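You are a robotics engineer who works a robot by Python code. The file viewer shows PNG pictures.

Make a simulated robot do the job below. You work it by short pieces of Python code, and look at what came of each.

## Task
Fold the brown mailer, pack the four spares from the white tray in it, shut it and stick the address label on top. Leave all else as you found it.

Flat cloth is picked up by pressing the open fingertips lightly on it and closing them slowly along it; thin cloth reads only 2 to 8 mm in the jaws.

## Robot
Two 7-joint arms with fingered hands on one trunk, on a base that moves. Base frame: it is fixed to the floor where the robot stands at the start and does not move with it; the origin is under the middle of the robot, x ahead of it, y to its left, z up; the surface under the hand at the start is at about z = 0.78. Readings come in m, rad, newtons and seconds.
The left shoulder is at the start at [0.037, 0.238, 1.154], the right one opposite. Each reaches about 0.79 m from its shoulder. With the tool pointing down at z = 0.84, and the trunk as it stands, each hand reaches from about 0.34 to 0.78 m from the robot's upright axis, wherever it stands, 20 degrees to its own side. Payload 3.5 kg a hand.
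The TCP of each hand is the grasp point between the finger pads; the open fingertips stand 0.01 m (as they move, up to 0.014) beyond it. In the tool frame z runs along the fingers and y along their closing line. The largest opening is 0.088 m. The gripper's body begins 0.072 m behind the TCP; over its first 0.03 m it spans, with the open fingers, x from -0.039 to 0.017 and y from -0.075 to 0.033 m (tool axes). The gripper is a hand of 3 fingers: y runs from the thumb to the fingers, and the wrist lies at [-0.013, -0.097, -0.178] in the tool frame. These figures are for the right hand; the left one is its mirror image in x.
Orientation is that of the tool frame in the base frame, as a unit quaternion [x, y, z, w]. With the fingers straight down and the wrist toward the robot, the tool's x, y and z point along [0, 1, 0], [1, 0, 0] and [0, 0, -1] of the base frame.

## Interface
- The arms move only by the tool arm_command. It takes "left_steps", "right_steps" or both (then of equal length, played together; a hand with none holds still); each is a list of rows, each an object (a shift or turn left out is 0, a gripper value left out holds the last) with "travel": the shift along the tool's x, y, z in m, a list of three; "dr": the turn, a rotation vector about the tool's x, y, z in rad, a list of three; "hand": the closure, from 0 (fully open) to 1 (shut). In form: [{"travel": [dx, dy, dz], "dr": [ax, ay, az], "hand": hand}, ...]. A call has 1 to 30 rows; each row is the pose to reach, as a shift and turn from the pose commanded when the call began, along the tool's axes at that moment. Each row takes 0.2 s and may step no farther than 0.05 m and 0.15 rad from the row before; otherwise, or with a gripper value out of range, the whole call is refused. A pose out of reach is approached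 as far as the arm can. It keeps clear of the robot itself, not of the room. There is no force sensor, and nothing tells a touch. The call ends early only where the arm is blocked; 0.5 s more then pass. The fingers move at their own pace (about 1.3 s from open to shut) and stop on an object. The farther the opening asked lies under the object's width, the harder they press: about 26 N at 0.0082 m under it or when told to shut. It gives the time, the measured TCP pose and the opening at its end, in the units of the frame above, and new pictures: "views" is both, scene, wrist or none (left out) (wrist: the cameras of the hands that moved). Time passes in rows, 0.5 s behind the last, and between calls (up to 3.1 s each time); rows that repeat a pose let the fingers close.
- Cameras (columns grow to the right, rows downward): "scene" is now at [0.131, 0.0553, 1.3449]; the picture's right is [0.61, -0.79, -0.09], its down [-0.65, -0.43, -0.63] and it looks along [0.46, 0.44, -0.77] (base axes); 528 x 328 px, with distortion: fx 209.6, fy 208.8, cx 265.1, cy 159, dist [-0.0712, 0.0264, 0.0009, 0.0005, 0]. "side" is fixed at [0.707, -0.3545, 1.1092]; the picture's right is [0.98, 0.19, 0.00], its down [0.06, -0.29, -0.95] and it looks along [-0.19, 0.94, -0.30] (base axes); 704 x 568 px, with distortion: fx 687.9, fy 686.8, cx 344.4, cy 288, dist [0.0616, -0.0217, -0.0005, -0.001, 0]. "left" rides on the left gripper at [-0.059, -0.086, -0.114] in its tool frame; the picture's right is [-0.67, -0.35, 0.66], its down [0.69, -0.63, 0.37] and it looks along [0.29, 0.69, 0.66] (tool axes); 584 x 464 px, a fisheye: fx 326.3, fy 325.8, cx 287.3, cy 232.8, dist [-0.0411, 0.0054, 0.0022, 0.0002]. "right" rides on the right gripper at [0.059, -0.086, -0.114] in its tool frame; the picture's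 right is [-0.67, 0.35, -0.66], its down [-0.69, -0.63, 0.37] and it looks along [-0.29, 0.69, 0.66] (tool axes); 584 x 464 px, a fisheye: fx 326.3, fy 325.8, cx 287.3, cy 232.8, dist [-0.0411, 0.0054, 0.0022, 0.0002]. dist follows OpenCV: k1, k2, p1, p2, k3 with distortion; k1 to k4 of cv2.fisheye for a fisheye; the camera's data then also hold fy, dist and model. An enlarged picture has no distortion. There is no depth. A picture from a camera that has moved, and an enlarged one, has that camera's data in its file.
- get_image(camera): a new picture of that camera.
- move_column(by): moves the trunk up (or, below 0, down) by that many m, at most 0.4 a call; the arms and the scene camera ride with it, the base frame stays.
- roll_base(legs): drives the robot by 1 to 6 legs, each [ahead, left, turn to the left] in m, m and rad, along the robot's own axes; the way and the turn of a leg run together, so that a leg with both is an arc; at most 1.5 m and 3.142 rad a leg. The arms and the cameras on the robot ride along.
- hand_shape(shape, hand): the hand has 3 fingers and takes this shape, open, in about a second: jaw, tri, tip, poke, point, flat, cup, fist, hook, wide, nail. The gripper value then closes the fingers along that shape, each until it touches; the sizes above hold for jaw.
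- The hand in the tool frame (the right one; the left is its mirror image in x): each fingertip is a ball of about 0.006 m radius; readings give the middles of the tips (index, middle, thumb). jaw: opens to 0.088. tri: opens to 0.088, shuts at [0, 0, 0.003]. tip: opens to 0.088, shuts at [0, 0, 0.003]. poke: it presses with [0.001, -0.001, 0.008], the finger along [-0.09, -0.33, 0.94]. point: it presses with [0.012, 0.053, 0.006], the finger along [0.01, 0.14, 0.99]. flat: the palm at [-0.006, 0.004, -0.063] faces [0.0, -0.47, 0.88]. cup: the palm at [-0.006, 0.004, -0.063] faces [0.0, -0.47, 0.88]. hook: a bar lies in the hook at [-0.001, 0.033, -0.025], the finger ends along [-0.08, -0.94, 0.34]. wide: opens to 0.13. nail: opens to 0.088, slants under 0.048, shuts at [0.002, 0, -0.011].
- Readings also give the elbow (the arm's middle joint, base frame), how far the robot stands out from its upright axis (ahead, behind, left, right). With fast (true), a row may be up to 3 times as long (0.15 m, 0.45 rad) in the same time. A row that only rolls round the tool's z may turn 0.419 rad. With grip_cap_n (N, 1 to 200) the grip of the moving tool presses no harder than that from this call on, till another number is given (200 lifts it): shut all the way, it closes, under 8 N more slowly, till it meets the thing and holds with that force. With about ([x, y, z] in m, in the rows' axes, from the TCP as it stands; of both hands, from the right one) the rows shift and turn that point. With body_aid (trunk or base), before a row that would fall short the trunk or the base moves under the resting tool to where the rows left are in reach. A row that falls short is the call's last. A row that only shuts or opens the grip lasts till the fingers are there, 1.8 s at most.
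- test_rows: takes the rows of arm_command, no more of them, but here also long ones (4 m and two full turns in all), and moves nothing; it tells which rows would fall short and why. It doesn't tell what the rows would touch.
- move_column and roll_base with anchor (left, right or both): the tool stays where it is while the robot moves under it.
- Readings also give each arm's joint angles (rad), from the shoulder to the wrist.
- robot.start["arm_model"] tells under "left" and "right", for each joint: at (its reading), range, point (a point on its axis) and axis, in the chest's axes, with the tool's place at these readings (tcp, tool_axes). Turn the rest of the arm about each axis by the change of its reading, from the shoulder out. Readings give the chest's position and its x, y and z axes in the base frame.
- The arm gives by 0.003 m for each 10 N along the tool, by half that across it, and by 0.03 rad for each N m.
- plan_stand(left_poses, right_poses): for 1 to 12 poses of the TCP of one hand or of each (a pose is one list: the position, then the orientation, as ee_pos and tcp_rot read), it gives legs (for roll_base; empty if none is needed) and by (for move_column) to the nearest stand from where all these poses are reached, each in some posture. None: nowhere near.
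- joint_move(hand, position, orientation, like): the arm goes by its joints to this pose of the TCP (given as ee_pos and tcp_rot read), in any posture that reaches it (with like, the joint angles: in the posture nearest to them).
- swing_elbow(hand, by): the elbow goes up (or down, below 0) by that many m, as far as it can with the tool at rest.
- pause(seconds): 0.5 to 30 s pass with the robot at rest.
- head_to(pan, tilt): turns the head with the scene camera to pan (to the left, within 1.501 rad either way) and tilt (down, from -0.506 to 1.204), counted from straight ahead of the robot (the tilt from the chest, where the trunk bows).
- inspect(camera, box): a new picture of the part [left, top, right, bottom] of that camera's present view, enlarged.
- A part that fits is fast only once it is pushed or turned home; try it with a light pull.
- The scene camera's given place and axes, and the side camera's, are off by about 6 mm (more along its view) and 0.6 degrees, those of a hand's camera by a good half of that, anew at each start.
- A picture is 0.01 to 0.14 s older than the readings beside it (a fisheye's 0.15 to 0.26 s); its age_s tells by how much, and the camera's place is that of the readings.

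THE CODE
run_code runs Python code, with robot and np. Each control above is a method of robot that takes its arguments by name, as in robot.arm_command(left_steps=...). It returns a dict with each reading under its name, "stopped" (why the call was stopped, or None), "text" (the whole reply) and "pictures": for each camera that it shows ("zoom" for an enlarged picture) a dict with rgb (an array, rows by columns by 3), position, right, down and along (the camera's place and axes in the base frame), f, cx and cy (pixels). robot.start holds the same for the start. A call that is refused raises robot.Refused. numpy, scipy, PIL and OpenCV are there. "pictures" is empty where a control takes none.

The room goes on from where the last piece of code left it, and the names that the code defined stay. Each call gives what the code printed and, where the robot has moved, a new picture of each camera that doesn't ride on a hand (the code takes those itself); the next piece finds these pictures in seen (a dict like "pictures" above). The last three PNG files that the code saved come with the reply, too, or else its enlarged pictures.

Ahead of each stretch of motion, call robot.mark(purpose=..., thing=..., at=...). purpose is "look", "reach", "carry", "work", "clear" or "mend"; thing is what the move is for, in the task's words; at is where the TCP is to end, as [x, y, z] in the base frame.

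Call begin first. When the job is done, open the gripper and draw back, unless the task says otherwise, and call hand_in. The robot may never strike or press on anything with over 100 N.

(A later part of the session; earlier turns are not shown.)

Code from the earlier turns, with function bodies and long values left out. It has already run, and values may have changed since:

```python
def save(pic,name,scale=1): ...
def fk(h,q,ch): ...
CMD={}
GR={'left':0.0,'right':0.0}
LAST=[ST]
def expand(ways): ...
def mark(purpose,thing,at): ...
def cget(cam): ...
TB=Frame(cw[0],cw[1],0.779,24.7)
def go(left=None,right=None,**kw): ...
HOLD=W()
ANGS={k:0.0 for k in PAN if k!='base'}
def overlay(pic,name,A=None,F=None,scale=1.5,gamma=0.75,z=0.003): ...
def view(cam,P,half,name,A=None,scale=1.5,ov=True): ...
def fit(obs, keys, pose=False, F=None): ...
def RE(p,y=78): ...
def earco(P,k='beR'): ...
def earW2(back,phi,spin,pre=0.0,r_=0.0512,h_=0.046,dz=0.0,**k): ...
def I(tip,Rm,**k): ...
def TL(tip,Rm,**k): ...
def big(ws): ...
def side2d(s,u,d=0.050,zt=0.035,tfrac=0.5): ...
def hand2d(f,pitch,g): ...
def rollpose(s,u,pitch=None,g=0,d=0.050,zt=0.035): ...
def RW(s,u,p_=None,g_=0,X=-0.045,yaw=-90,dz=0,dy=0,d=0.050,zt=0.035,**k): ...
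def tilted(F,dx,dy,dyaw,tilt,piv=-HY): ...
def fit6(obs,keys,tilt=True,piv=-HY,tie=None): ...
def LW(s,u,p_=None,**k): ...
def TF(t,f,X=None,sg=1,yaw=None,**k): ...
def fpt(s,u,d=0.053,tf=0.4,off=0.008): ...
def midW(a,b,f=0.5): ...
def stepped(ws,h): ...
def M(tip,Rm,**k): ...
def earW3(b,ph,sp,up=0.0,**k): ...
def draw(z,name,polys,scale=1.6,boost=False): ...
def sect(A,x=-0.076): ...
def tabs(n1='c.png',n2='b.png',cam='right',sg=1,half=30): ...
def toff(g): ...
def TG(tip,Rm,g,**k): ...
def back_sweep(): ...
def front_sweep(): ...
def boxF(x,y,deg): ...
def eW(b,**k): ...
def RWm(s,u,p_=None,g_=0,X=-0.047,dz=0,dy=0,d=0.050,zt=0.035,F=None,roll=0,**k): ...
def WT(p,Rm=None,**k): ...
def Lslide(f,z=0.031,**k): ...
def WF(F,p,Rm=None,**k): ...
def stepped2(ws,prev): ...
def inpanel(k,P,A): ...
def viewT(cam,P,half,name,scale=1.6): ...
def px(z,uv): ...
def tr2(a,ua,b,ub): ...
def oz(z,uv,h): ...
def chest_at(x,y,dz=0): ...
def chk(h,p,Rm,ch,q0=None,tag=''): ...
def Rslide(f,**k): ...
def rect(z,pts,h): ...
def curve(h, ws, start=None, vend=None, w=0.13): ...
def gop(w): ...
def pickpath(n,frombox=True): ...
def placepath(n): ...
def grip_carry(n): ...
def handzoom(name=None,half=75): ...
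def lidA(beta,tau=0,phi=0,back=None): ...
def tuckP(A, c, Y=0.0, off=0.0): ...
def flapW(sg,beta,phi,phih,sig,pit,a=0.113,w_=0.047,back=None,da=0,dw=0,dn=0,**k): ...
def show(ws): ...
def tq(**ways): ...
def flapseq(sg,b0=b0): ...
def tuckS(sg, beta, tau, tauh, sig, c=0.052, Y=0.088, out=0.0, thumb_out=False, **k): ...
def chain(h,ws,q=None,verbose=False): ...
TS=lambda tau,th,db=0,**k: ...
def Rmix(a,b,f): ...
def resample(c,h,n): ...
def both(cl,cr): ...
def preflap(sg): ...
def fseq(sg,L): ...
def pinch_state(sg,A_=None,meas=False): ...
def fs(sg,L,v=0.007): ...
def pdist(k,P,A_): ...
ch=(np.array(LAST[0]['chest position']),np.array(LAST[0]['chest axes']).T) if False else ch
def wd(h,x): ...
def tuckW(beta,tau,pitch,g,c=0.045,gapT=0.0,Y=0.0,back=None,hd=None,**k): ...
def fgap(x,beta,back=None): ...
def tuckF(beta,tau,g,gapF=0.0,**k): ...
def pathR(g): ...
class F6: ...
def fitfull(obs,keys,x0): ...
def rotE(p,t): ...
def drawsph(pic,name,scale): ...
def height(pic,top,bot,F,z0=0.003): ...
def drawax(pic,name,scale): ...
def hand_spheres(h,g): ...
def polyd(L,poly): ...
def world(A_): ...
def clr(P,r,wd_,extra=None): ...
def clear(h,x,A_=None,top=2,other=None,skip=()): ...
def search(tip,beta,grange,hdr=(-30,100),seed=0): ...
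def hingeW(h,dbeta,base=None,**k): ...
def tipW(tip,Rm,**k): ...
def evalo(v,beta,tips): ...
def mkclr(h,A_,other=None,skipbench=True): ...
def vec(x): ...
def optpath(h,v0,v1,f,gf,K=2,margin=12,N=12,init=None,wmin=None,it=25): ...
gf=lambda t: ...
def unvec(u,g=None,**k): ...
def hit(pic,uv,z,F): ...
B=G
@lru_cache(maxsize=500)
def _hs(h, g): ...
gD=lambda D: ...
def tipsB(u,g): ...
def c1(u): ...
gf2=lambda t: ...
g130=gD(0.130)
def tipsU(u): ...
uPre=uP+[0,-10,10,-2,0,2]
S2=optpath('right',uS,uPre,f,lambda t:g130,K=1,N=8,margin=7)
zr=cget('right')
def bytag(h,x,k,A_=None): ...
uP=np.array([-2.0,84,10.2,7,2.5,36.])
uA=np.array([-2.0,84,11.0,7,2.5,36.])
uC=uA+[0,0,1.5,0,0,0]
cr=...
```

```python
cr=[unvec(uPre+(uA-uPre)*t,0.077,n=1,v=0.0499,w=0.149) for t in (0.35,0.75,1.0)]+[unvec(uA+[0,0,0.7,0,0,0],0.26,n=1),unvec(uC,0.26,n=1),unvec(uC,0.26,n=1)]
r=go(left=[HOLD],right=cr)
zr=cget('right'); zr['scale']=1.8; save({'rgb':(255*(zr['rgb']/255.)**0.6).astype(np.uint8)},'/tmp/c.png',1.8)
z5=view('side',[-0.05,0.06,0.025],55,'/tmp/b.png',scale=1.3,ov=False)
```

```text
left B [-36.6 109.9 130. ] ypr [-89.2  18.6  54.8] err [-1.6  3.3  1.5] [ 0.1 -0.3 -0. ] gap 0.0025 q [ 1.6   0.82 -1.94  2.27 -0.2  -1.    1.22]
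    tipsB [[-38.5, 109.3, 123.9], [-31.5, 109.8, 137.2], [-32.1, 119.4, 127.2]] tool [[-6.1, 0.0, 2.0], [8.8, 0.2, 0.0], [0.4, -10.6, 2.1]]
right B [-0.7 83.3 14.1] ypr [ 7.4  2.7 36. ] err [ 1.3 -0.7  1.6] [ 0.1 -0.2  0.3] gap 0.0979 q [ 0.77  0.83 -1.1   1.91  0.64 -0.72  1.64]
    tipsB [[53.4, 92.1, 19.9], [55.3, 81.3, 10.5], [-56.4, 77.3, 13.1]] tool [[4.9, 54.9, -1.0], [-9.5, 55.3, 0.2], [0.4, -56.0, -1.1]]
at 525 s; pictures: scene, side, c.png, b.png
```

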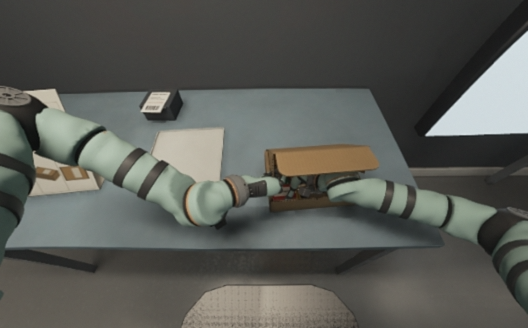

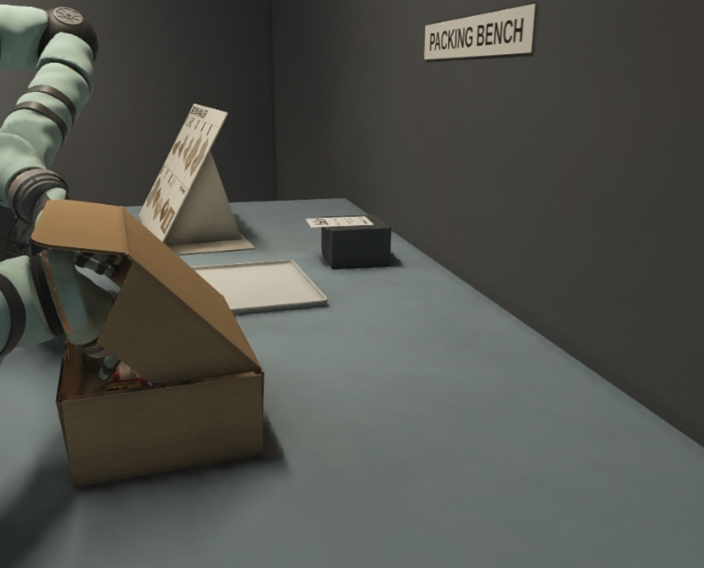

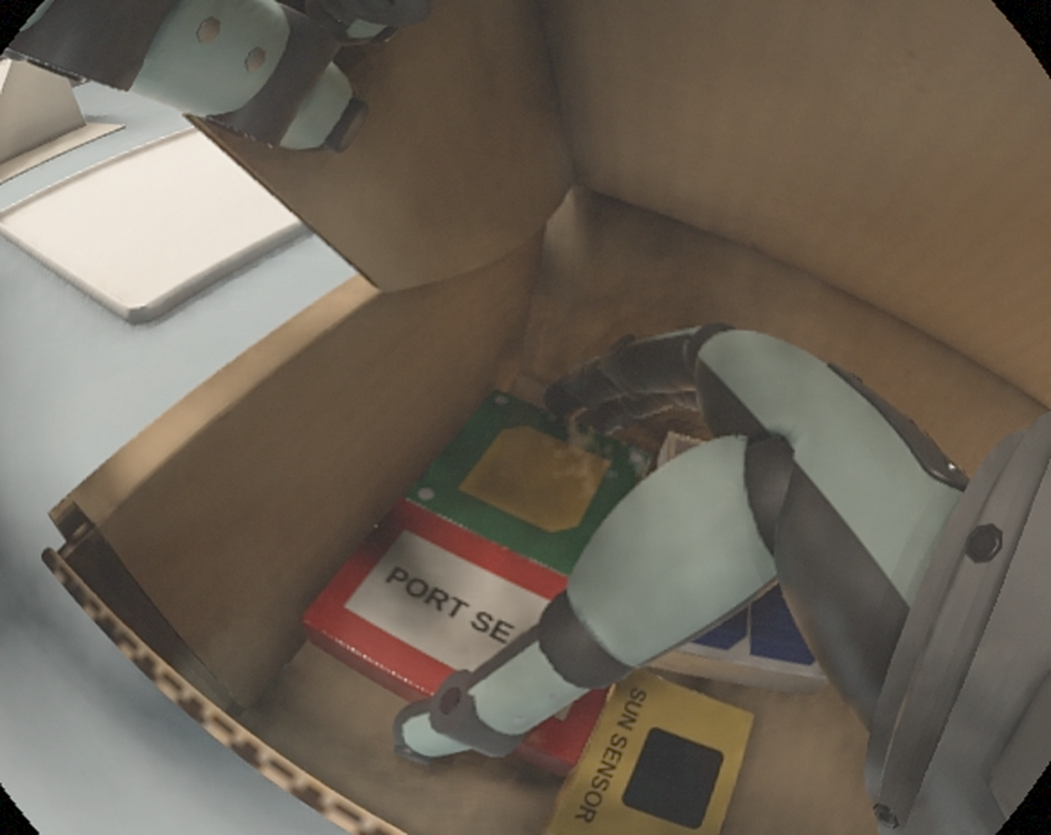

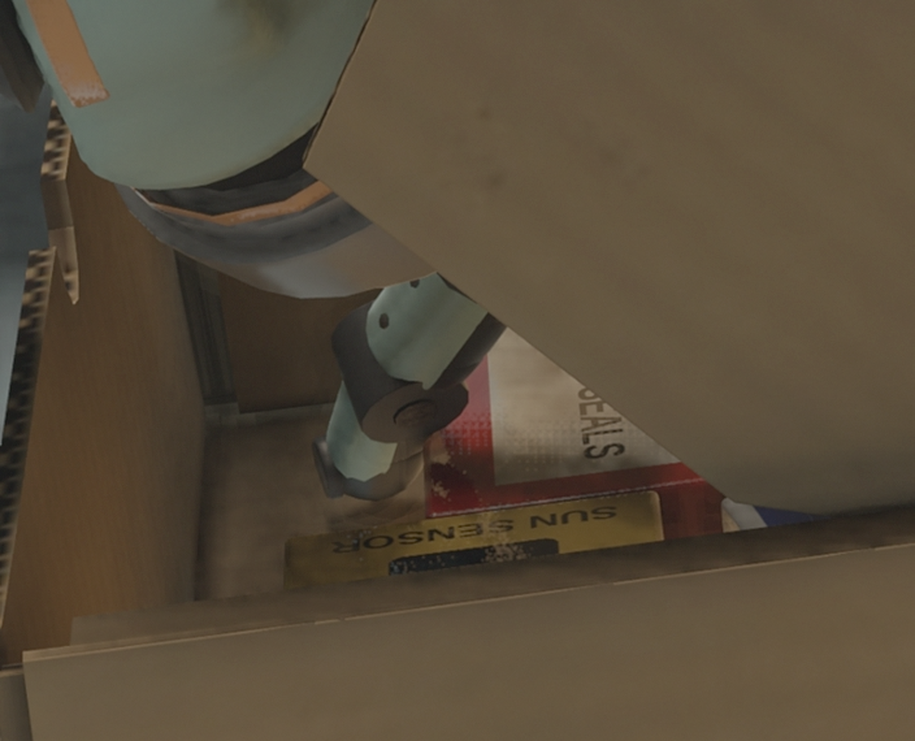

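```python
cr=[unvec(uC,0.29,n=1)]+[unvec(uC+[0,-d,0.3,0,0,0],0.29,n=1) for d in (3,9,15,20,22)]
mark('mend','red and green spares that slid against the wall',B.b(cr[-1]['p']))
r=go(left=[HOLD],right=cr)
zr=cget('right'); zr['scale']=1.8; overlay(zr,'/tmp/c.png',scale=1.8,gamma=0.6)
z1=view('side',[-0.04,0,0.10],200,'/tmp/a.png',scale=1.6)
```

```text
left B [-36.5 110.1 129.9] ypr [-89.5  18.5  54.8] err [-1.6  3.5  1.4] [ 0.2 -0.3 -0.2] gap 0.0032 q [ 1.6   0.82 -1.94  2.27 -0.2  -1.    1.22]
    tipsB [[-35.9, 109.3, 127.9], [-32.1, 108.9, 136.9], [-32.0, 119.6, 127.1]] tool [[-1.3, 0.3, 1.9], [8.3, 1.4, 0.0], [0.4, -10.6, 2.1]]
right B [-1.9 63.2 15.5] ypr [ 7.8  3.3 36.1] err [0.1 1.2 2.7] [ 0.1 -0.6  0.4] gap 0.093 q [ 0.76  0.9  -1.1   1.92  0.66 -0.65  1.6 ]
    tipsB [[48.6, 73.5, 20.1], [53.7, 63.0, 12.5], [-54.5, 57.8, 13.7]] tool [[5.4, 51.4, 1.2], [-8.1, 55.1, 1.0], [0.4, -52.9, -0.5]]
at 529 s; pictures: scene, side, c.png, a.png
```

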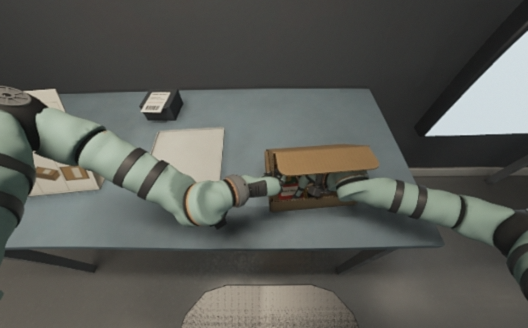

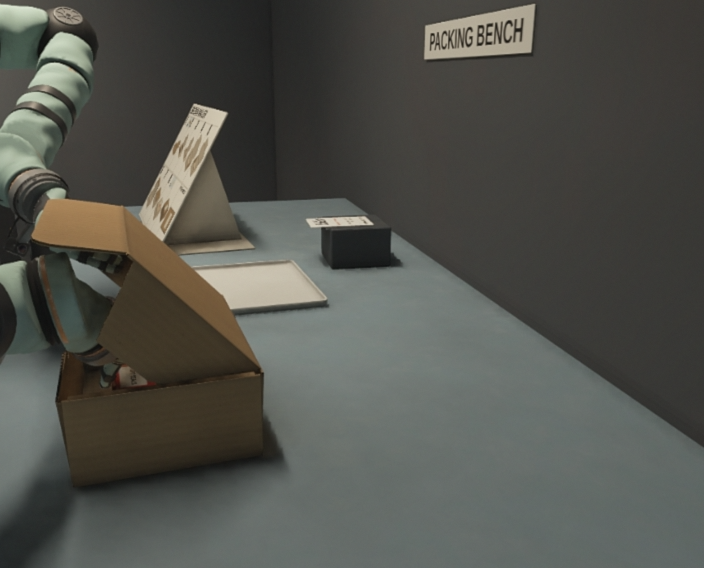

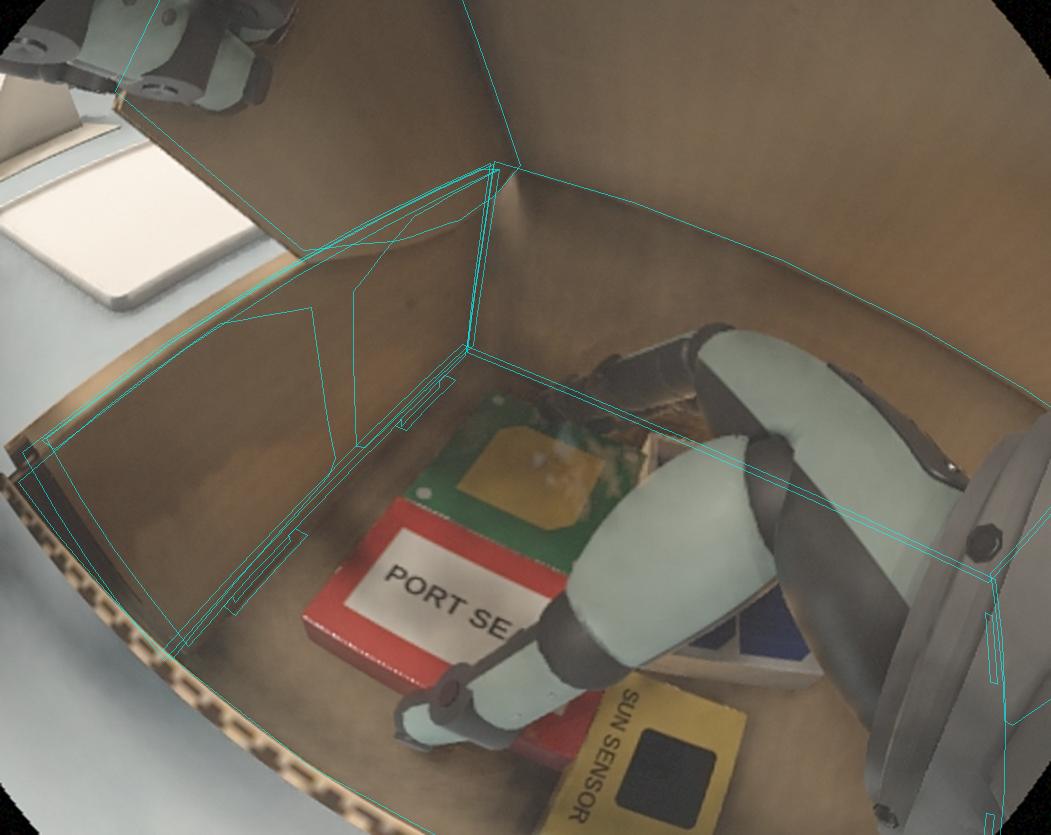

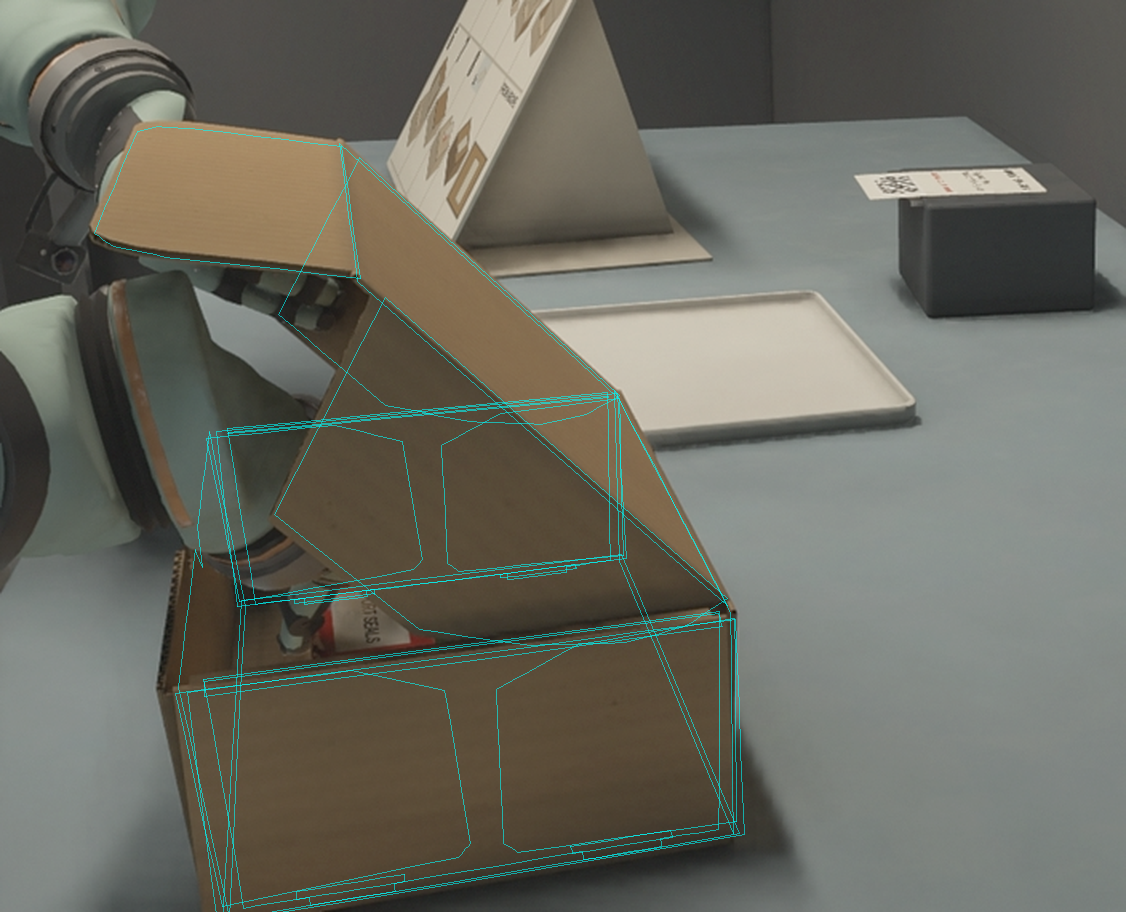

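```python
for nm,pts,z in (('green',[(497,393),(402,497)],0.0155),('red',[(402,499),(304,616)],0.0148),('yel',[(633,672),(746,713)],0.014),('blue',[(820,672),(647,432)],0.0135)):
    print(nm,[np.round(hit(zr,p,z,B)[:2]*1000,1).tolist() for p in pts])
gm=lambda g:gD(0.13*(1-g)+0.012)
xl=dict(p=CMD['left'][0],R=CMD['left'][1],g=1); f=mkclr('right',ANGS,xl)
uN=vec(dict(p=CMD['right'][0],R=CMD['right'][1])); print(np.round(uN,1),np.round(B.b(fk('right',LAST[0]['right_joint angles'],ch)[2][1]),3))
uUp=uN+[0,-8,11,-2,1,2]
print(clear('right',unvec(uUp,gm(0.12)),top=4,other=xl))
uMid=np.array([-45,10,90,-8,15,38.]); uOut=np.array([-100,-160,125,5,0,42.])
gfa=lambda t:gm(min(0.92,0.12+0.8*t/0.75))
S3=optpath('right',uUp,uMid,f,gfa,K=1,N=8,margin=12)
for t in np.linspace(0,1,7): print(np.round(S3(t)),round(gfa(t),2),clear('right',unvec(S3(t),gfa(t)),top=3,other=xl))
S4=optpath('right',uMid,uOut,f,lambda t:gm(0.92),K=2,N=10,margin=20,wmin=0.268,init=[[-80,-25,112,0,5,42],[-100,-90,118,5,0,45]])
for t in np.linspace(0,1,9): print(np.round(S4(t)),clear('right',unvec(S4(t),gm(0.92)),top=3,other=xl),wd('right',unvec(S4(t))))
```

```text
green [[46.3, 92.6], [-7.1, 93.9]]
red [[-7.2, 93.8], [-50.5, 93.7]]
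yel [[-23.2, 20.6], [-22.2, -10.4]]
blue [[-2.2, -29.7], [60.3, 43.4]]
[-2.  62.  12.8  7.   2.5 36. ] [-0.409 -0.086  0.368]
[(4, 'tuck', 'wrist'), (8, 'front', 'thumb'), (11, 'back', 'finger'), (17, 'dR', 'wrist')]
[-2. 54. 24.  5.  4. 38.] -0.3 [(4, 'tuck', 'wrist'), (8, 'front', 'thumb'), (11, 'back', 'finger')]
[-8. 47. 47. -5. 12. 36.] -0.04 [(12, 'front', 'thumb'), (16, 'tuck', 'wrist'), (25, 'lid', 'finger')]
[-14.  39.  67. -12.  18.  35.] 0.23 [(11, 'front', 'thumb2'), (25, 'lid', 'finger'), (36, 'tuck', 'cam')]
[-20.  32.  82. -17.  22.  34.] 0.49 [(17, 'front', 'thumb1'), (27, 'lid', 'finger'), (34, 'tuck', 'flange')]
[-28.  25.  90. -17.  22.  35.] 0.76 [(22, 'front', 'thumb1'), (33, 'lid', 'finger'), (33, 'tuck', 'flange')]
[-36.  17.  91. -13.  19.  36.] 0.89 [(21, 'front', 'thumb1'), (32, 'tuck', 'flange'), (39, 'lid', 'finger')]
[-45.  10.  90.  -8.  15.  38.] 0.89 [(16, 'front', 'thumb'), (29, 'tuck', 'flange'), (44, 'lid', 'finger')]
[-45.  10.  90.  -8.  15.  38.] [(16, 'front', 'thumb'), (29, 'tuck', 'flange'), (44, 'lid', 'finger')] 0.272
[-56.  -2. 101.  -5.  10.  41.] [(20, 'front', 'thumb'), (22, 'tuck', 'flange'), (44, 'lid', 'fing2')] 0.268
[-67. -17. 110.  -3.   7.  44.] [(21, 'tuck', 'flange'), (22, 'front', 'thumb'), (39, 'dR', 'fing2')] 0.268
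[-80. -34. 116.  -1.   4.  45.] [(21, 'tuck', 'palm'), (26, 'front', 'finger'), (30, 'dR', 'fing2')] 0.269
[-95. -56. 118.   0.   3.  44.] [(24, 'dR', 'fing2'), (25, 'front', 'finger'), (25, 'tuck', 'palm')] 0.268
[-105.  -80.  119.    1.    3.   43.] [(20, 'dR', 'finger'), (27, 'front', 'finger'), (33, 'tuck', 'fing2')] 0.271
[-109. -106.  120.    2.    2.   42.] [(27, 'dR', 'finger'), (29, 'front', 'finger'), (33, 'iR', 'finger')] 0.283
[-106. -133.  122.    4.    1.   42.] [(34, 'dR', 'finger'), (34, 'front', 'finger'), (35, 'sR', 'finger')] 0.304
[-100. -160.  125.    5.    0.   42.] [(46, 'dR', 'finger'), (49, 'sR', 'finger'), (50, 'tR', 'finger')] 0.33
at 529 s; pictures: none, as the robot has not moved
```

```python
gapt=lambda t:float(np.clip(0.114-0.062*(1.8*t-0.15),0.012,0.114))
gfa=lambda t:gD(gapt(t)+0.012)
S3=optpath('right',uUp,uMid,f,gfa,K=1,N=9,margin=11)
for t in np.linspace(0,1,10): print(np.round(S3(t)),round(gapt(t),3),clear('right',unvec(S3(t),gfa(t)),top=2,other=xl),wd('right',unvec(S3(t))))
k1=dict(n=1,v=0.0499,w=0.149)
cr=[unvec(uN,0.12,**k1),unvec(uN+(uUp-uN)*0.45,0.12,**k1),unvec(uUp,0.12,**k1)]+[unvec(S3(t),float(min(0.9,1-gapt(t+0.12)/0.13)),**k1) for t in np.linspace(0,1,10)[1:]]+[unvec(S4(t),0.9,**k1) for t in (0.15,0.33,0.52,0.7,0.87,1.0)]
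print([round(x['g'],2) for x in cr],len(expand({'right':cr})['right']),tq(right=cr))
```

```text
[-2. 54. 24.  5.  4. 38.] 0.114 [(4, 'tuck', 'wrist'), (8, 'front', 'thumb')] 0.379
[-4. 49. 40. -1. 10. 37.] 0.111 [(8, 'front', 'thumb'), (10, 'tuck', 'wrist')] 0.349
[-7. 44. 56. -6. 16. 36.] 0.099 [(11, 'front', 'thumb'), (19, 'lid', 'finger')] 0.327
[ -9.  39.  69. -10.  21.  35.] 0.086 [(11, 'front', 'thumb2'), (16, 'lid', 'finger')] 0.314
[-13.  34.  80. -13.  24.  35.] 0.074 [(14, 'front', 'thumb1'), (17, 'lid', 'finger')] 0.305
[-18.  29.  88. -15.  26.  35.] 0.061 [(17, 'front', 'thumb1'), (19, 'lid', 'finger')] 0.297
[-24.  25.  91. -15.  25.  35.] 0.049 [(18, 'front', 'thumb1'), (23, 'lid', 'finger')] 0.288
[-30.  20.  92. -13.  22.  36.] 0.037 [(18, 'front', 'thumb1'), (29, 'lid', 'finger')] 0.28
[-38.  15.  92. -11.  19.  37.] 0.024 [(17, 'front', 'thumb'), (31, 'tuck', 'flange')] 0.274
[-45.  10.  90.  -8.  15.  38.] 0.012 [(16, 'front', 'thumb'), (29, 'tuck', 'flange')] 0.272
[0.12, 0.12, 0.12, 0.25, 0.35, 0.44, 0.54, 0.63, 0.73, 0.82, 0.9, 0.9, 0.9, 0.9, 0.9, 0.9, 0.9, 0.9] 21 every row is in reach
at 529 s; pictures: scene, side
```

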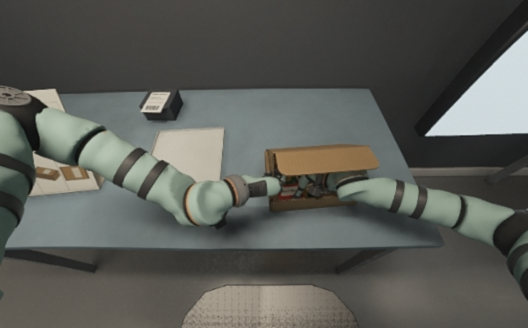

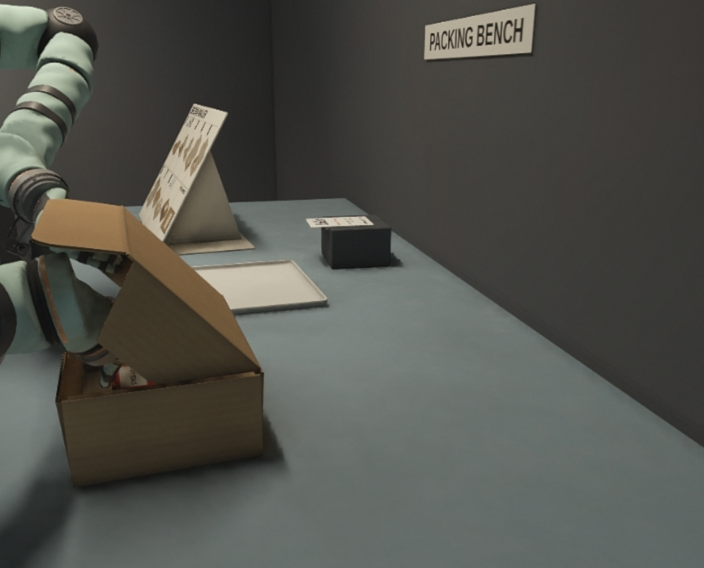

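```python
mark('clear','spares in the mailer',uOut[:3]/1000)
r=go(left=[HOLD],right=cr[:12])
zr=cget('right'); zr['scale']=1.8; overlay(zr,'/tmp/c.png',scale=1.8,gamma=0.6)
z1=view('side',[-0.04,0,0.10],200,'/tmp/a.png',scale=1.6)
```

```text
left B [-36.9 108.4 130. ] ypr [-89.3  18.4  54.7] err [-2.   1.8  1.5] [ 0.2 -0.2  0.1] gap 0.0028 q [ 1.6   0.82 -1.94  2.27 -0.2  -1.    1.22]
    tipsB [[-37.0, 108.2, 126.0], [-32.5, 107.1, 137.0], [-32.5, 117.9, 127.2]] tool [[-3.3, -0.5, 2.2], [8.3, 1.4, 0.0], [0.4, -10.6, 2.1]]
right B [-45.8  10.3  90.7] ypr [-7.8 15.1 38.3] err [-0.8  0.3  0.7] [ 0.3 -0.1  0.1] gap 0.0152 q [ 0.31  0.89 -0.71  2.37  0.3  -1.15  2.01]
    tipsB [[-35.5, 12.5, 92.6], [-34.6, 0.8, 84.9], [-55.6, 15.1, 86.7]] tool [[4.0, 9.3, 3.3], [-9.8, 12.0, 2.9], [0.2, -11.4, 2.4]]
rebased right [-0.3  0.7  0.6] 0.09 resid 1.1
at 532 s; pictures: scene, side, c.png, a.png
```

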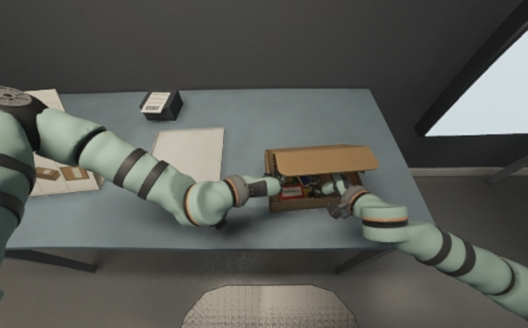

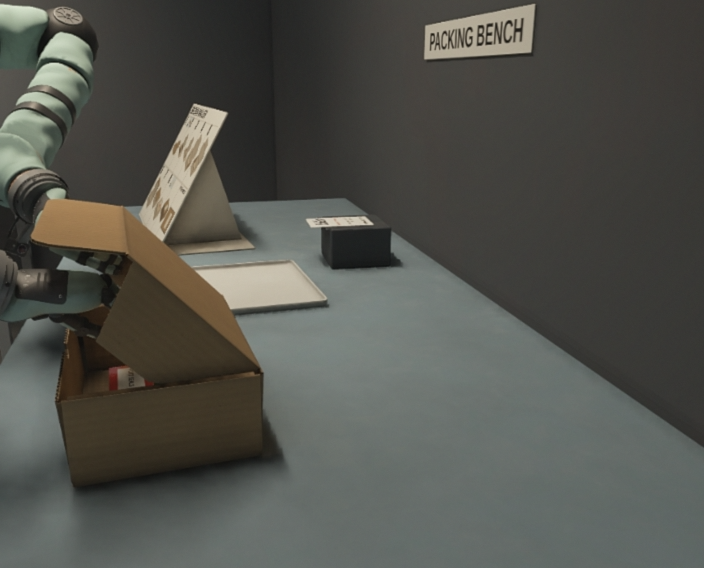

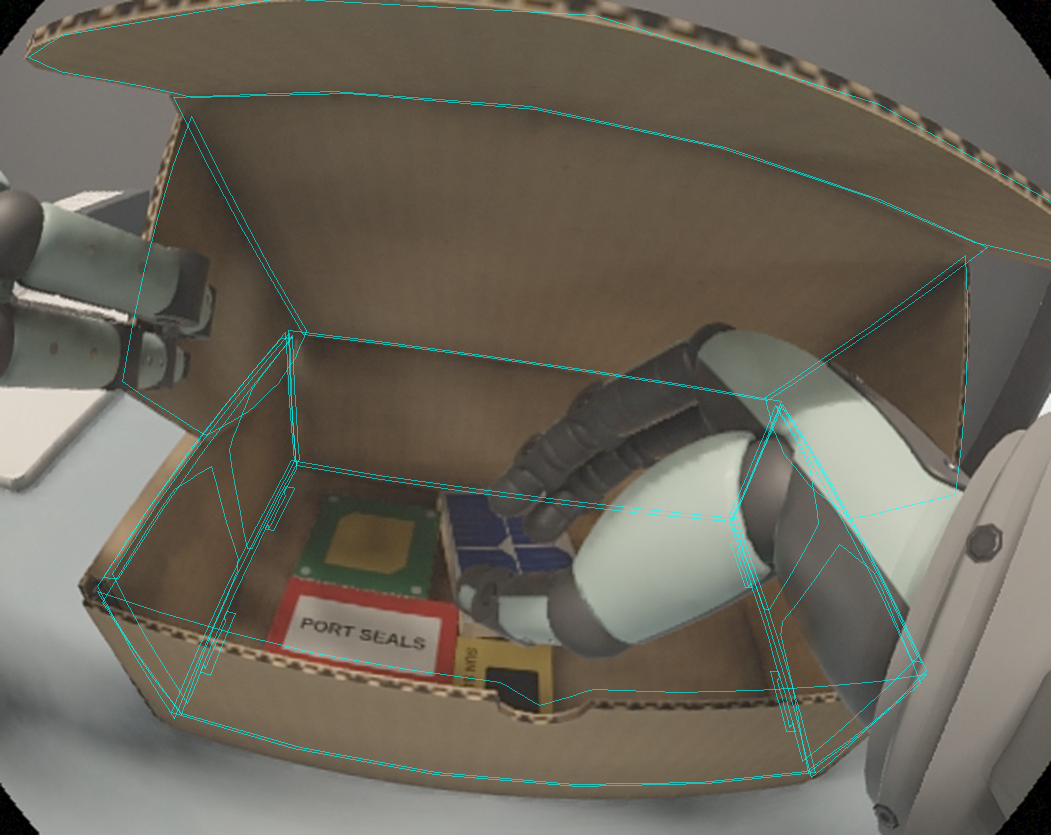

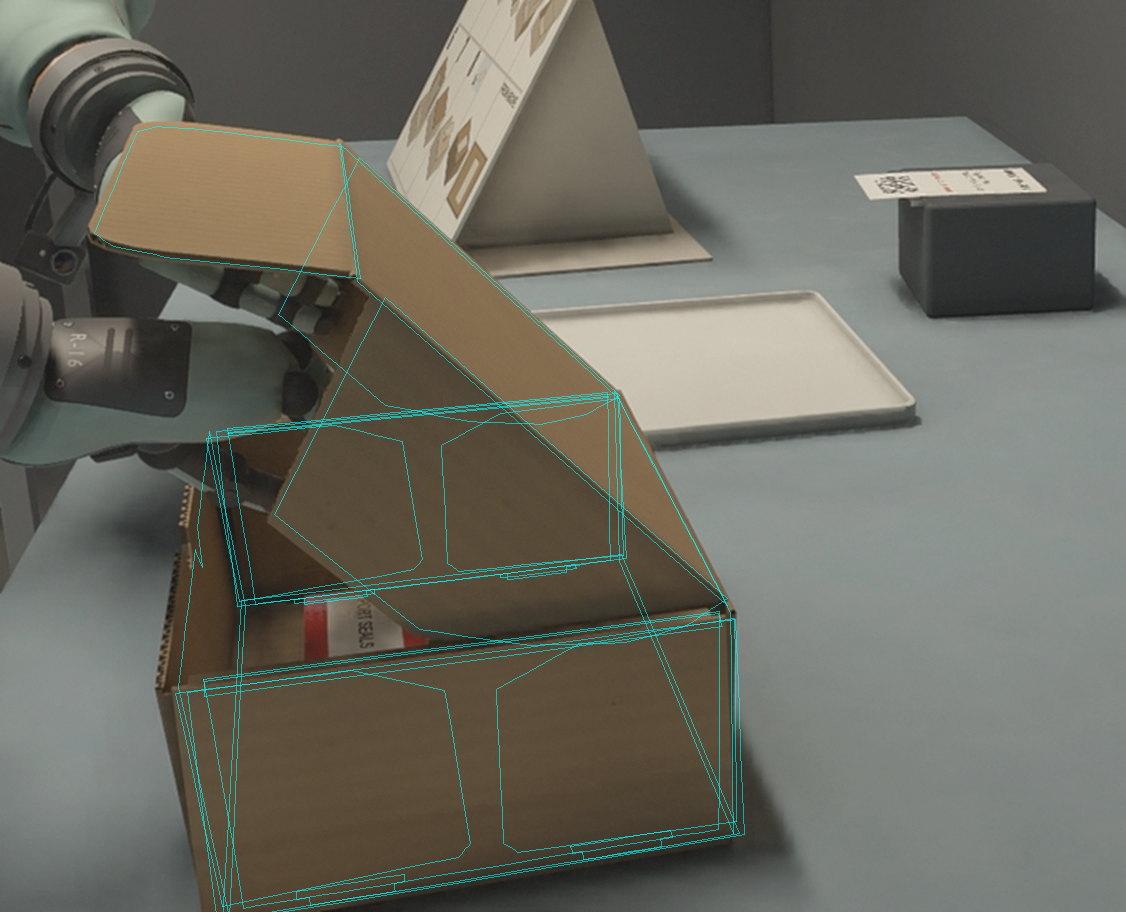

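```python
r=go(left=[HOLD],right=cr[12:])
z1=view('side',[-0.01,0,0.10],225,'/tmp/a.png',scale=1.6,ov=False)
z2=view('scene',[-0.02,0,0.10],85,'/tmp/b.png',scale=2.0,ov=False)
zr=cget('right'); zr['scale']=1.8; overlay(zr,'/tmp/c.png',scale=1.8,gamma=0.6)
```

```text
left B [-37.  108.1 130. ] ypr [-89.3  18.4  54.7] err [-2.1  1.5  1.5] [ 0.2 -0.2  0.1] gap 0.0029 q [ 1.59  0.82 -1.94  2.27 -0.2  -1.    1.22]
    tipsB [[-37.1, 107.9, 126.0], [-32.5, 106.8, 137.0], [-32.7, 117.3, 128.3]] tool [[-3.3, -0.5, 2.2], [8.3, 1.4, 0.0], [1.2, -10.1, 1.5]]
right B [-100.1 -159.5  121.3] ypr [ 5.2  0.2 41.9] err [-0.1  0.5 -3.7] [-0.  -0.2  0.1] gap 0.0137 q [ 1.22  1.84 -1.76  2.15  0.1   0.28  1.98]
    tipsB [[-87.1, -153.2, 122.3], [-86.8, -163.7, 112.6], [-112.6, -159.3, 120.1]] tool [[4.5, 13.5, 2.7], [-9.8, 12.8, 3.0], [0.2, -12.4, 1.8]]
at 535 s; pictures: scene, side, a.png, b.png, c.png
```

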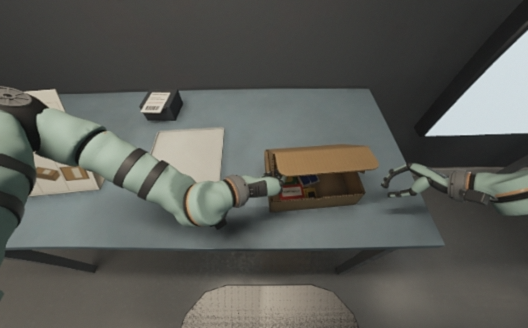

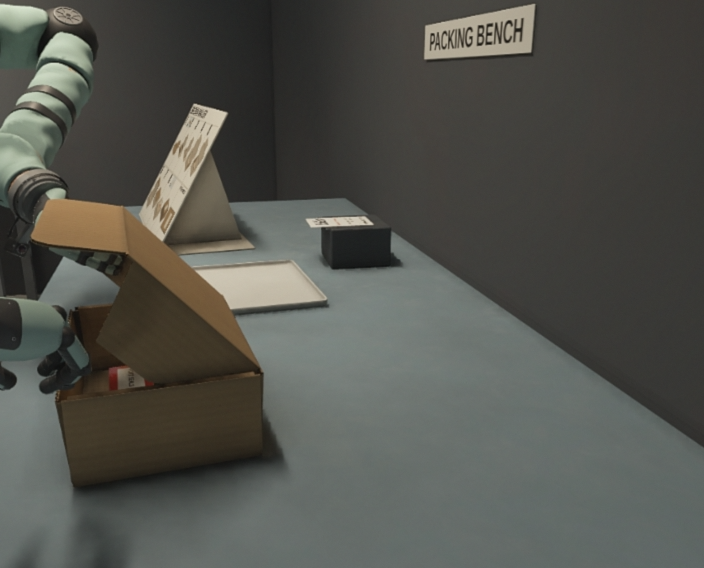

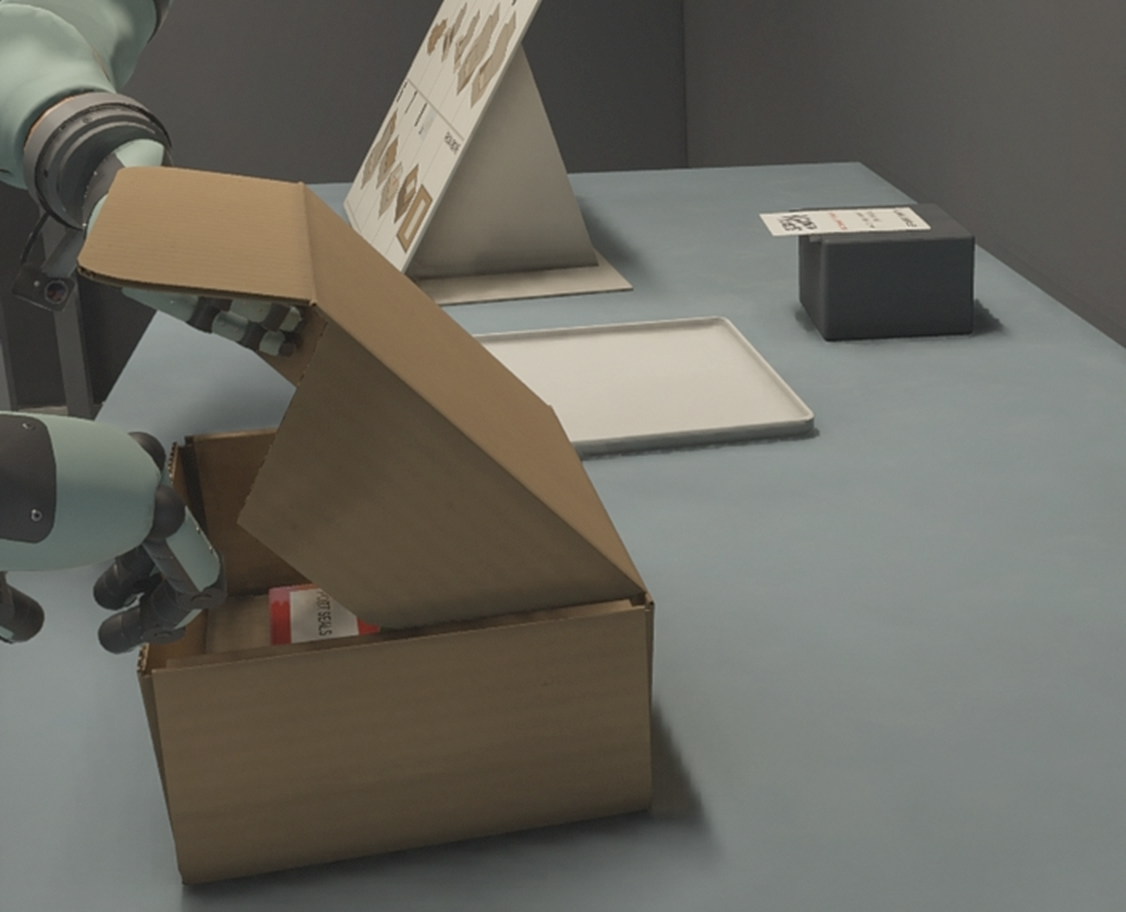

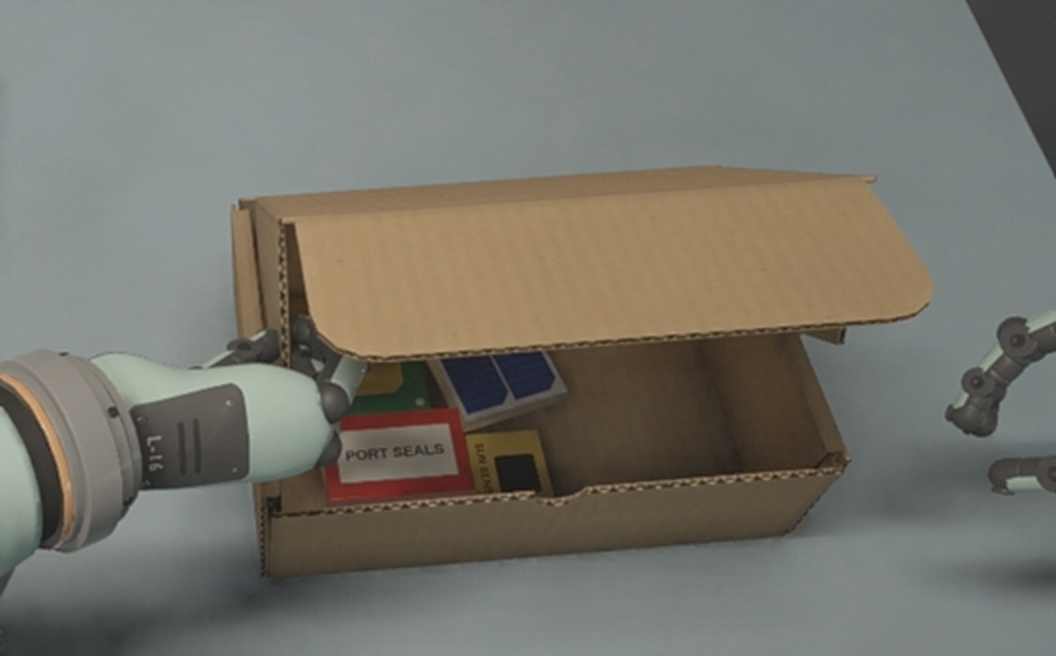

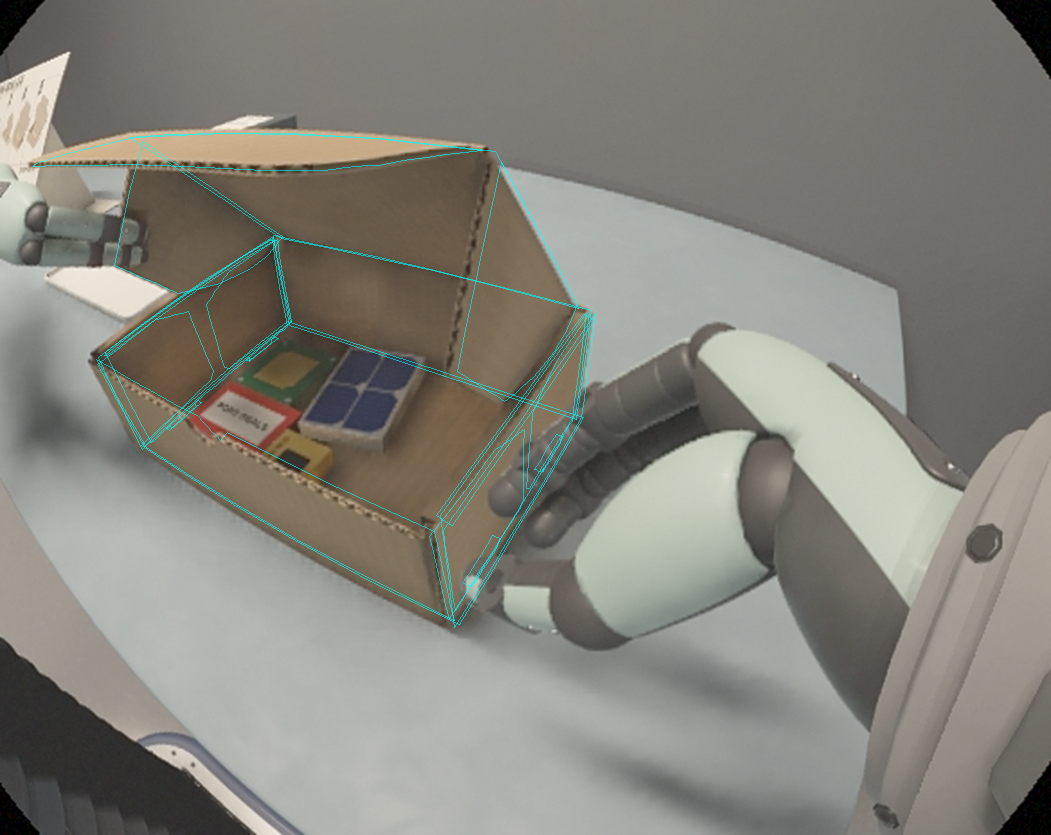

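```python
obs=[(z1,(184,885),'base',-0.0805,-0.1245,0),(z1,(650,809),'base',0.0805,-0.1245,0),(z1,(153,672),'sR',-0.0805,-0.2035,0),(z1,(646,609),'sR',0.0805,-0.2035,0),(z1,(138,674),'front',-0.1565,-0.12,0),(z1,(174,443),'front',-0.1565,0.12,0),
(z1,(238,523),'dR',0.2803,-0.1804,0),(z1,(314,302),'lid',0.311,-0.1125,0),(z1,(302,182),'lid',0.311,0.1125,0),(z1,(327,319),'dR',0.302,-0.1125,0),(z1,(552,406),'back',0.157,0.12,0),(z1,(653,601),'back',0.157,-0.12,0),
(z2,(264,576),'front',-0.0788,0.12,0),(z2,(784,535),'front',-0.0788,-0.12,0),(z2,(843,471),'front',-0.1565,-0.12,0.0015),(z2,(555,502),'front',-0.1455,0,0.0015),(z2,(280,219),'lid',0.311,0.1125,0),(z2,(877,177),'lid',0.311,-0.1125,0),(z2,(239,199),'back',0.157,0.12,0),(z2,(268,516),'front',-0.1565,0.12,0.0015),(z2,(370,359),'tuck',0.383,0.086,0.0015),(z2,(898,320),'tuck',0.383,-0.086,0.0015),(z2,(841,343),'dR',0.2803,-0.1804,0.0015)]
A,G=fit(obs,['back','lid','tuck','front','dR'],pose=True)
B=G; ANGS.update({k:A[k] for k in ('back','lid','tuck','front','dR')}); beta_now=180-ANGS['back']-ANGS['lid']; print(beta_now,TB.b(B.o),B.deg-TB.deg,pinch_state(1,meas=True)[0])
BE=34.5
cl=[hingeW('left',(BE-beta_now)*f_,n=1,v=0.0499) for f_ in (0.08,0.25,0.45,0.65,0.83,0.95,1.0)]
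uo=vec(dict(p=CMD['right'][0],R=CMD['right'][1])); print(np.round(uo))
gR=0.585
cr=curve('right',[unvec(np.array([-88,-170,160,6,0,38.]),0.7,v=0.02),unvec(np.array([-66,-160,196,8,-2,26.]),gR,v=0.02)])
cl,cr=both(cl,cr); print(len(cl),tq(left=cl,right=cr))
for i,(a_,b_) in enumerate(zip(cl,cr)):
    be=beta_now+(BE-beta_now)*(0.08,0.25,0.45,0.65,0.83,0.95,1.0)[min(i,6)]; A_=dict(ANGS,lid=180-ANGS['back']-be)
    print(np.round(B.b(a_['p'])*1000),clear('left',dict(a_,g=1),A_,top=3,skip=('dL',)),np.round(B.b(b_['p'])*1000),clear('right',dict(b_,g=gm(b_['g'])),A_,top=1))
```

```text
fit {'back': np.float64(88.0), 'lid': np.float64(43.9), 'tuck': np.float64(36.6), 'front': np.float64(85.7), 'dR': np.float64(87.4)} pose [-2.7  0.  -0.4] res [-1.4  2.4  2.4  1.1 -0.3 -1.6 -0.  -2.2 -1.2 -0.9 -0.5  0.1 -2.4 -1.
  0.   1.  -0.1 -0.1  3.4  4.8 -1.2  0.2 -1.6  1.8  1.7  0.6 -4.9  1.1
 -1.9 -0.4 -1.6 -0.2 -1.  -1.2 -1.5 -0.4 -0.4 -0.3  1.2 -1.   5.3 -0.8
 -2.4  0.1  0.7  0.6]
48.06217570506887 [0.19007937 0.34116149 0.        ] 4.22025128791374 [0.11252024 0.05200683 0.00827725]
[ -96. -161.  125.    5.    0.   42.]
7 every row is in reach
[-34. 106. 126.] [(20, 'tuck', 'fing2'), (36, 'lid', 'finger'), (37, 'tL', 'thumb')] [ -94. -165.  136.] [(44, 'dR', 'finger')]
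[-36. 106. 122.] [(20, 'tuck', 'fing2'), (32, 'tL', 'thumb'), (33, 'iL', 'thumb')] [ -92. -168.  147.] [(45, 'dR', 'finger')]
[-37. 106. 116.] [(20, 'tuck', 'fing2'), (27, 'tL', 'thumb'), (28, 'iL', 'thumb')] [ -89. -170.  158.] [(46, 'dR', 'finger')]
[-39. 106. 110.] [(20, 'tuck', 'fing2'), (21, 'tL', 'thumb'), (23, 'iL', 'thumb')] [ -85. -170.  168.] [(46, 'dR', 'finger')]
[-40. 106. 105.] [(17, 'tL', 'thumb'), (18, 'iL', 'thumb'), (20, 'tuck', 'fing2')] [ -79. -168.  177.] [(42, 'lid', 'finger')]
[-41. 106. 102.] [(13, 'tL', 'thumb'), (14, 'iL', 'thumb'), (17, 'sL', 'thumb')] [ -73. -165.  187.] [(39, 'lid', 'finger')]
[-41. 106. 100.] [(12, 'tL', 'thumb'), (13, 'iL', 'thumb'), (16, 'sL', 'thumb')] [ -66. -160.  196.] [(40, 'lid', 'finger')]
at 535 s; pictures: scene, side
```

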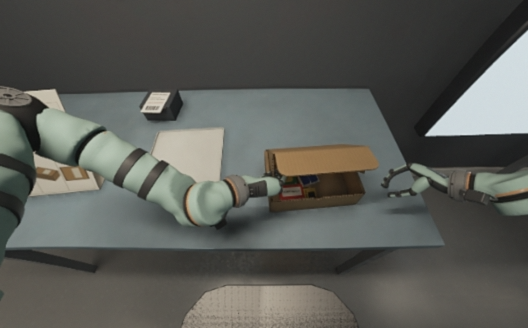

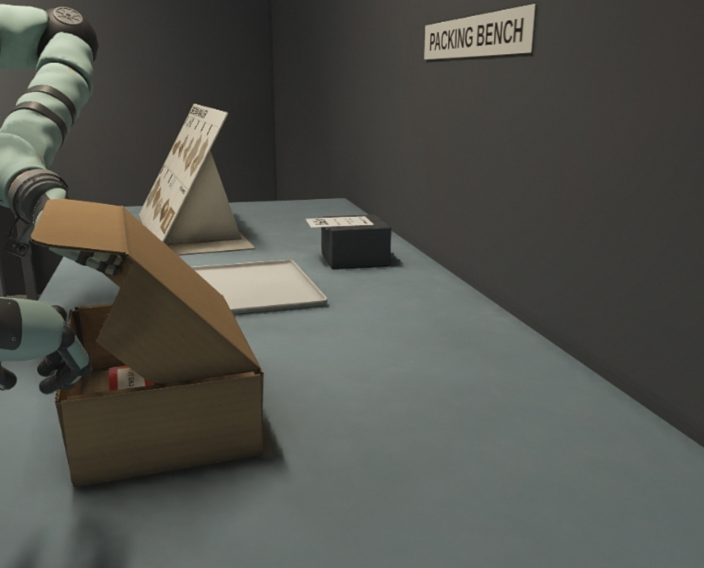

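```python
mark('work','lid of the mailer',B.b(cl[-1]['p']))
r=go(left=cl,right=cr)
ANGS['lid']=180-ANGS['back']-BE
z1=view('side',[-0.03,0,0.10],225,'/tmp/a.png',scale=1.6)
z2=view('scene',[-0.02,0,0.10],85,'/tmp/b.png',scale=2.0)
zr=cget('right'); zr['scale']=1.8; overlay(zr,'/tmp/c.png',scale=1.8,gamma=0.6)
```

```text
left B [-42.8 106.1  99.6] ypr [-87.6  19.7  68. ] err [-1.6 -0.2 -0.7] [-0.   0.   0.3] gap 0.003 q [ 1.43  0.73 -1.97  2.2  -0.37 -1.22  1.14]
    tipsB [[-41.9, 105.9, 95.7], [-40.1, 104.9, 107.5], [-38.6, 114.6, 98.7]] tool [[-3.3, -0.5, 2.2], [8.3, 1.4, 0.0], [0.9, -9.4, 1.5]]
right B [ -65.8 -160.8  195.2] ypr [ 7.9 -2.1 26.3] err [ 0.2 -0.8 -0.8] [ 0.2  0.1 -0. ] gap 0.0529 q [-0.3   2.23  0.03  2.15 -0.4   0.27  2.72]
    tipsB [[-34.4, -150.2, 193.8], [-32.4, -163.5, 187.0], [-99.8, -165.2, 194.9]] tool [[4.8, 32.7, 2.8], [-10.2, 32.8, 2.9], [0.1, -34.3, 1.6]]
at 539 s; pictures: scene, side, a.png, b.png, c.png
```

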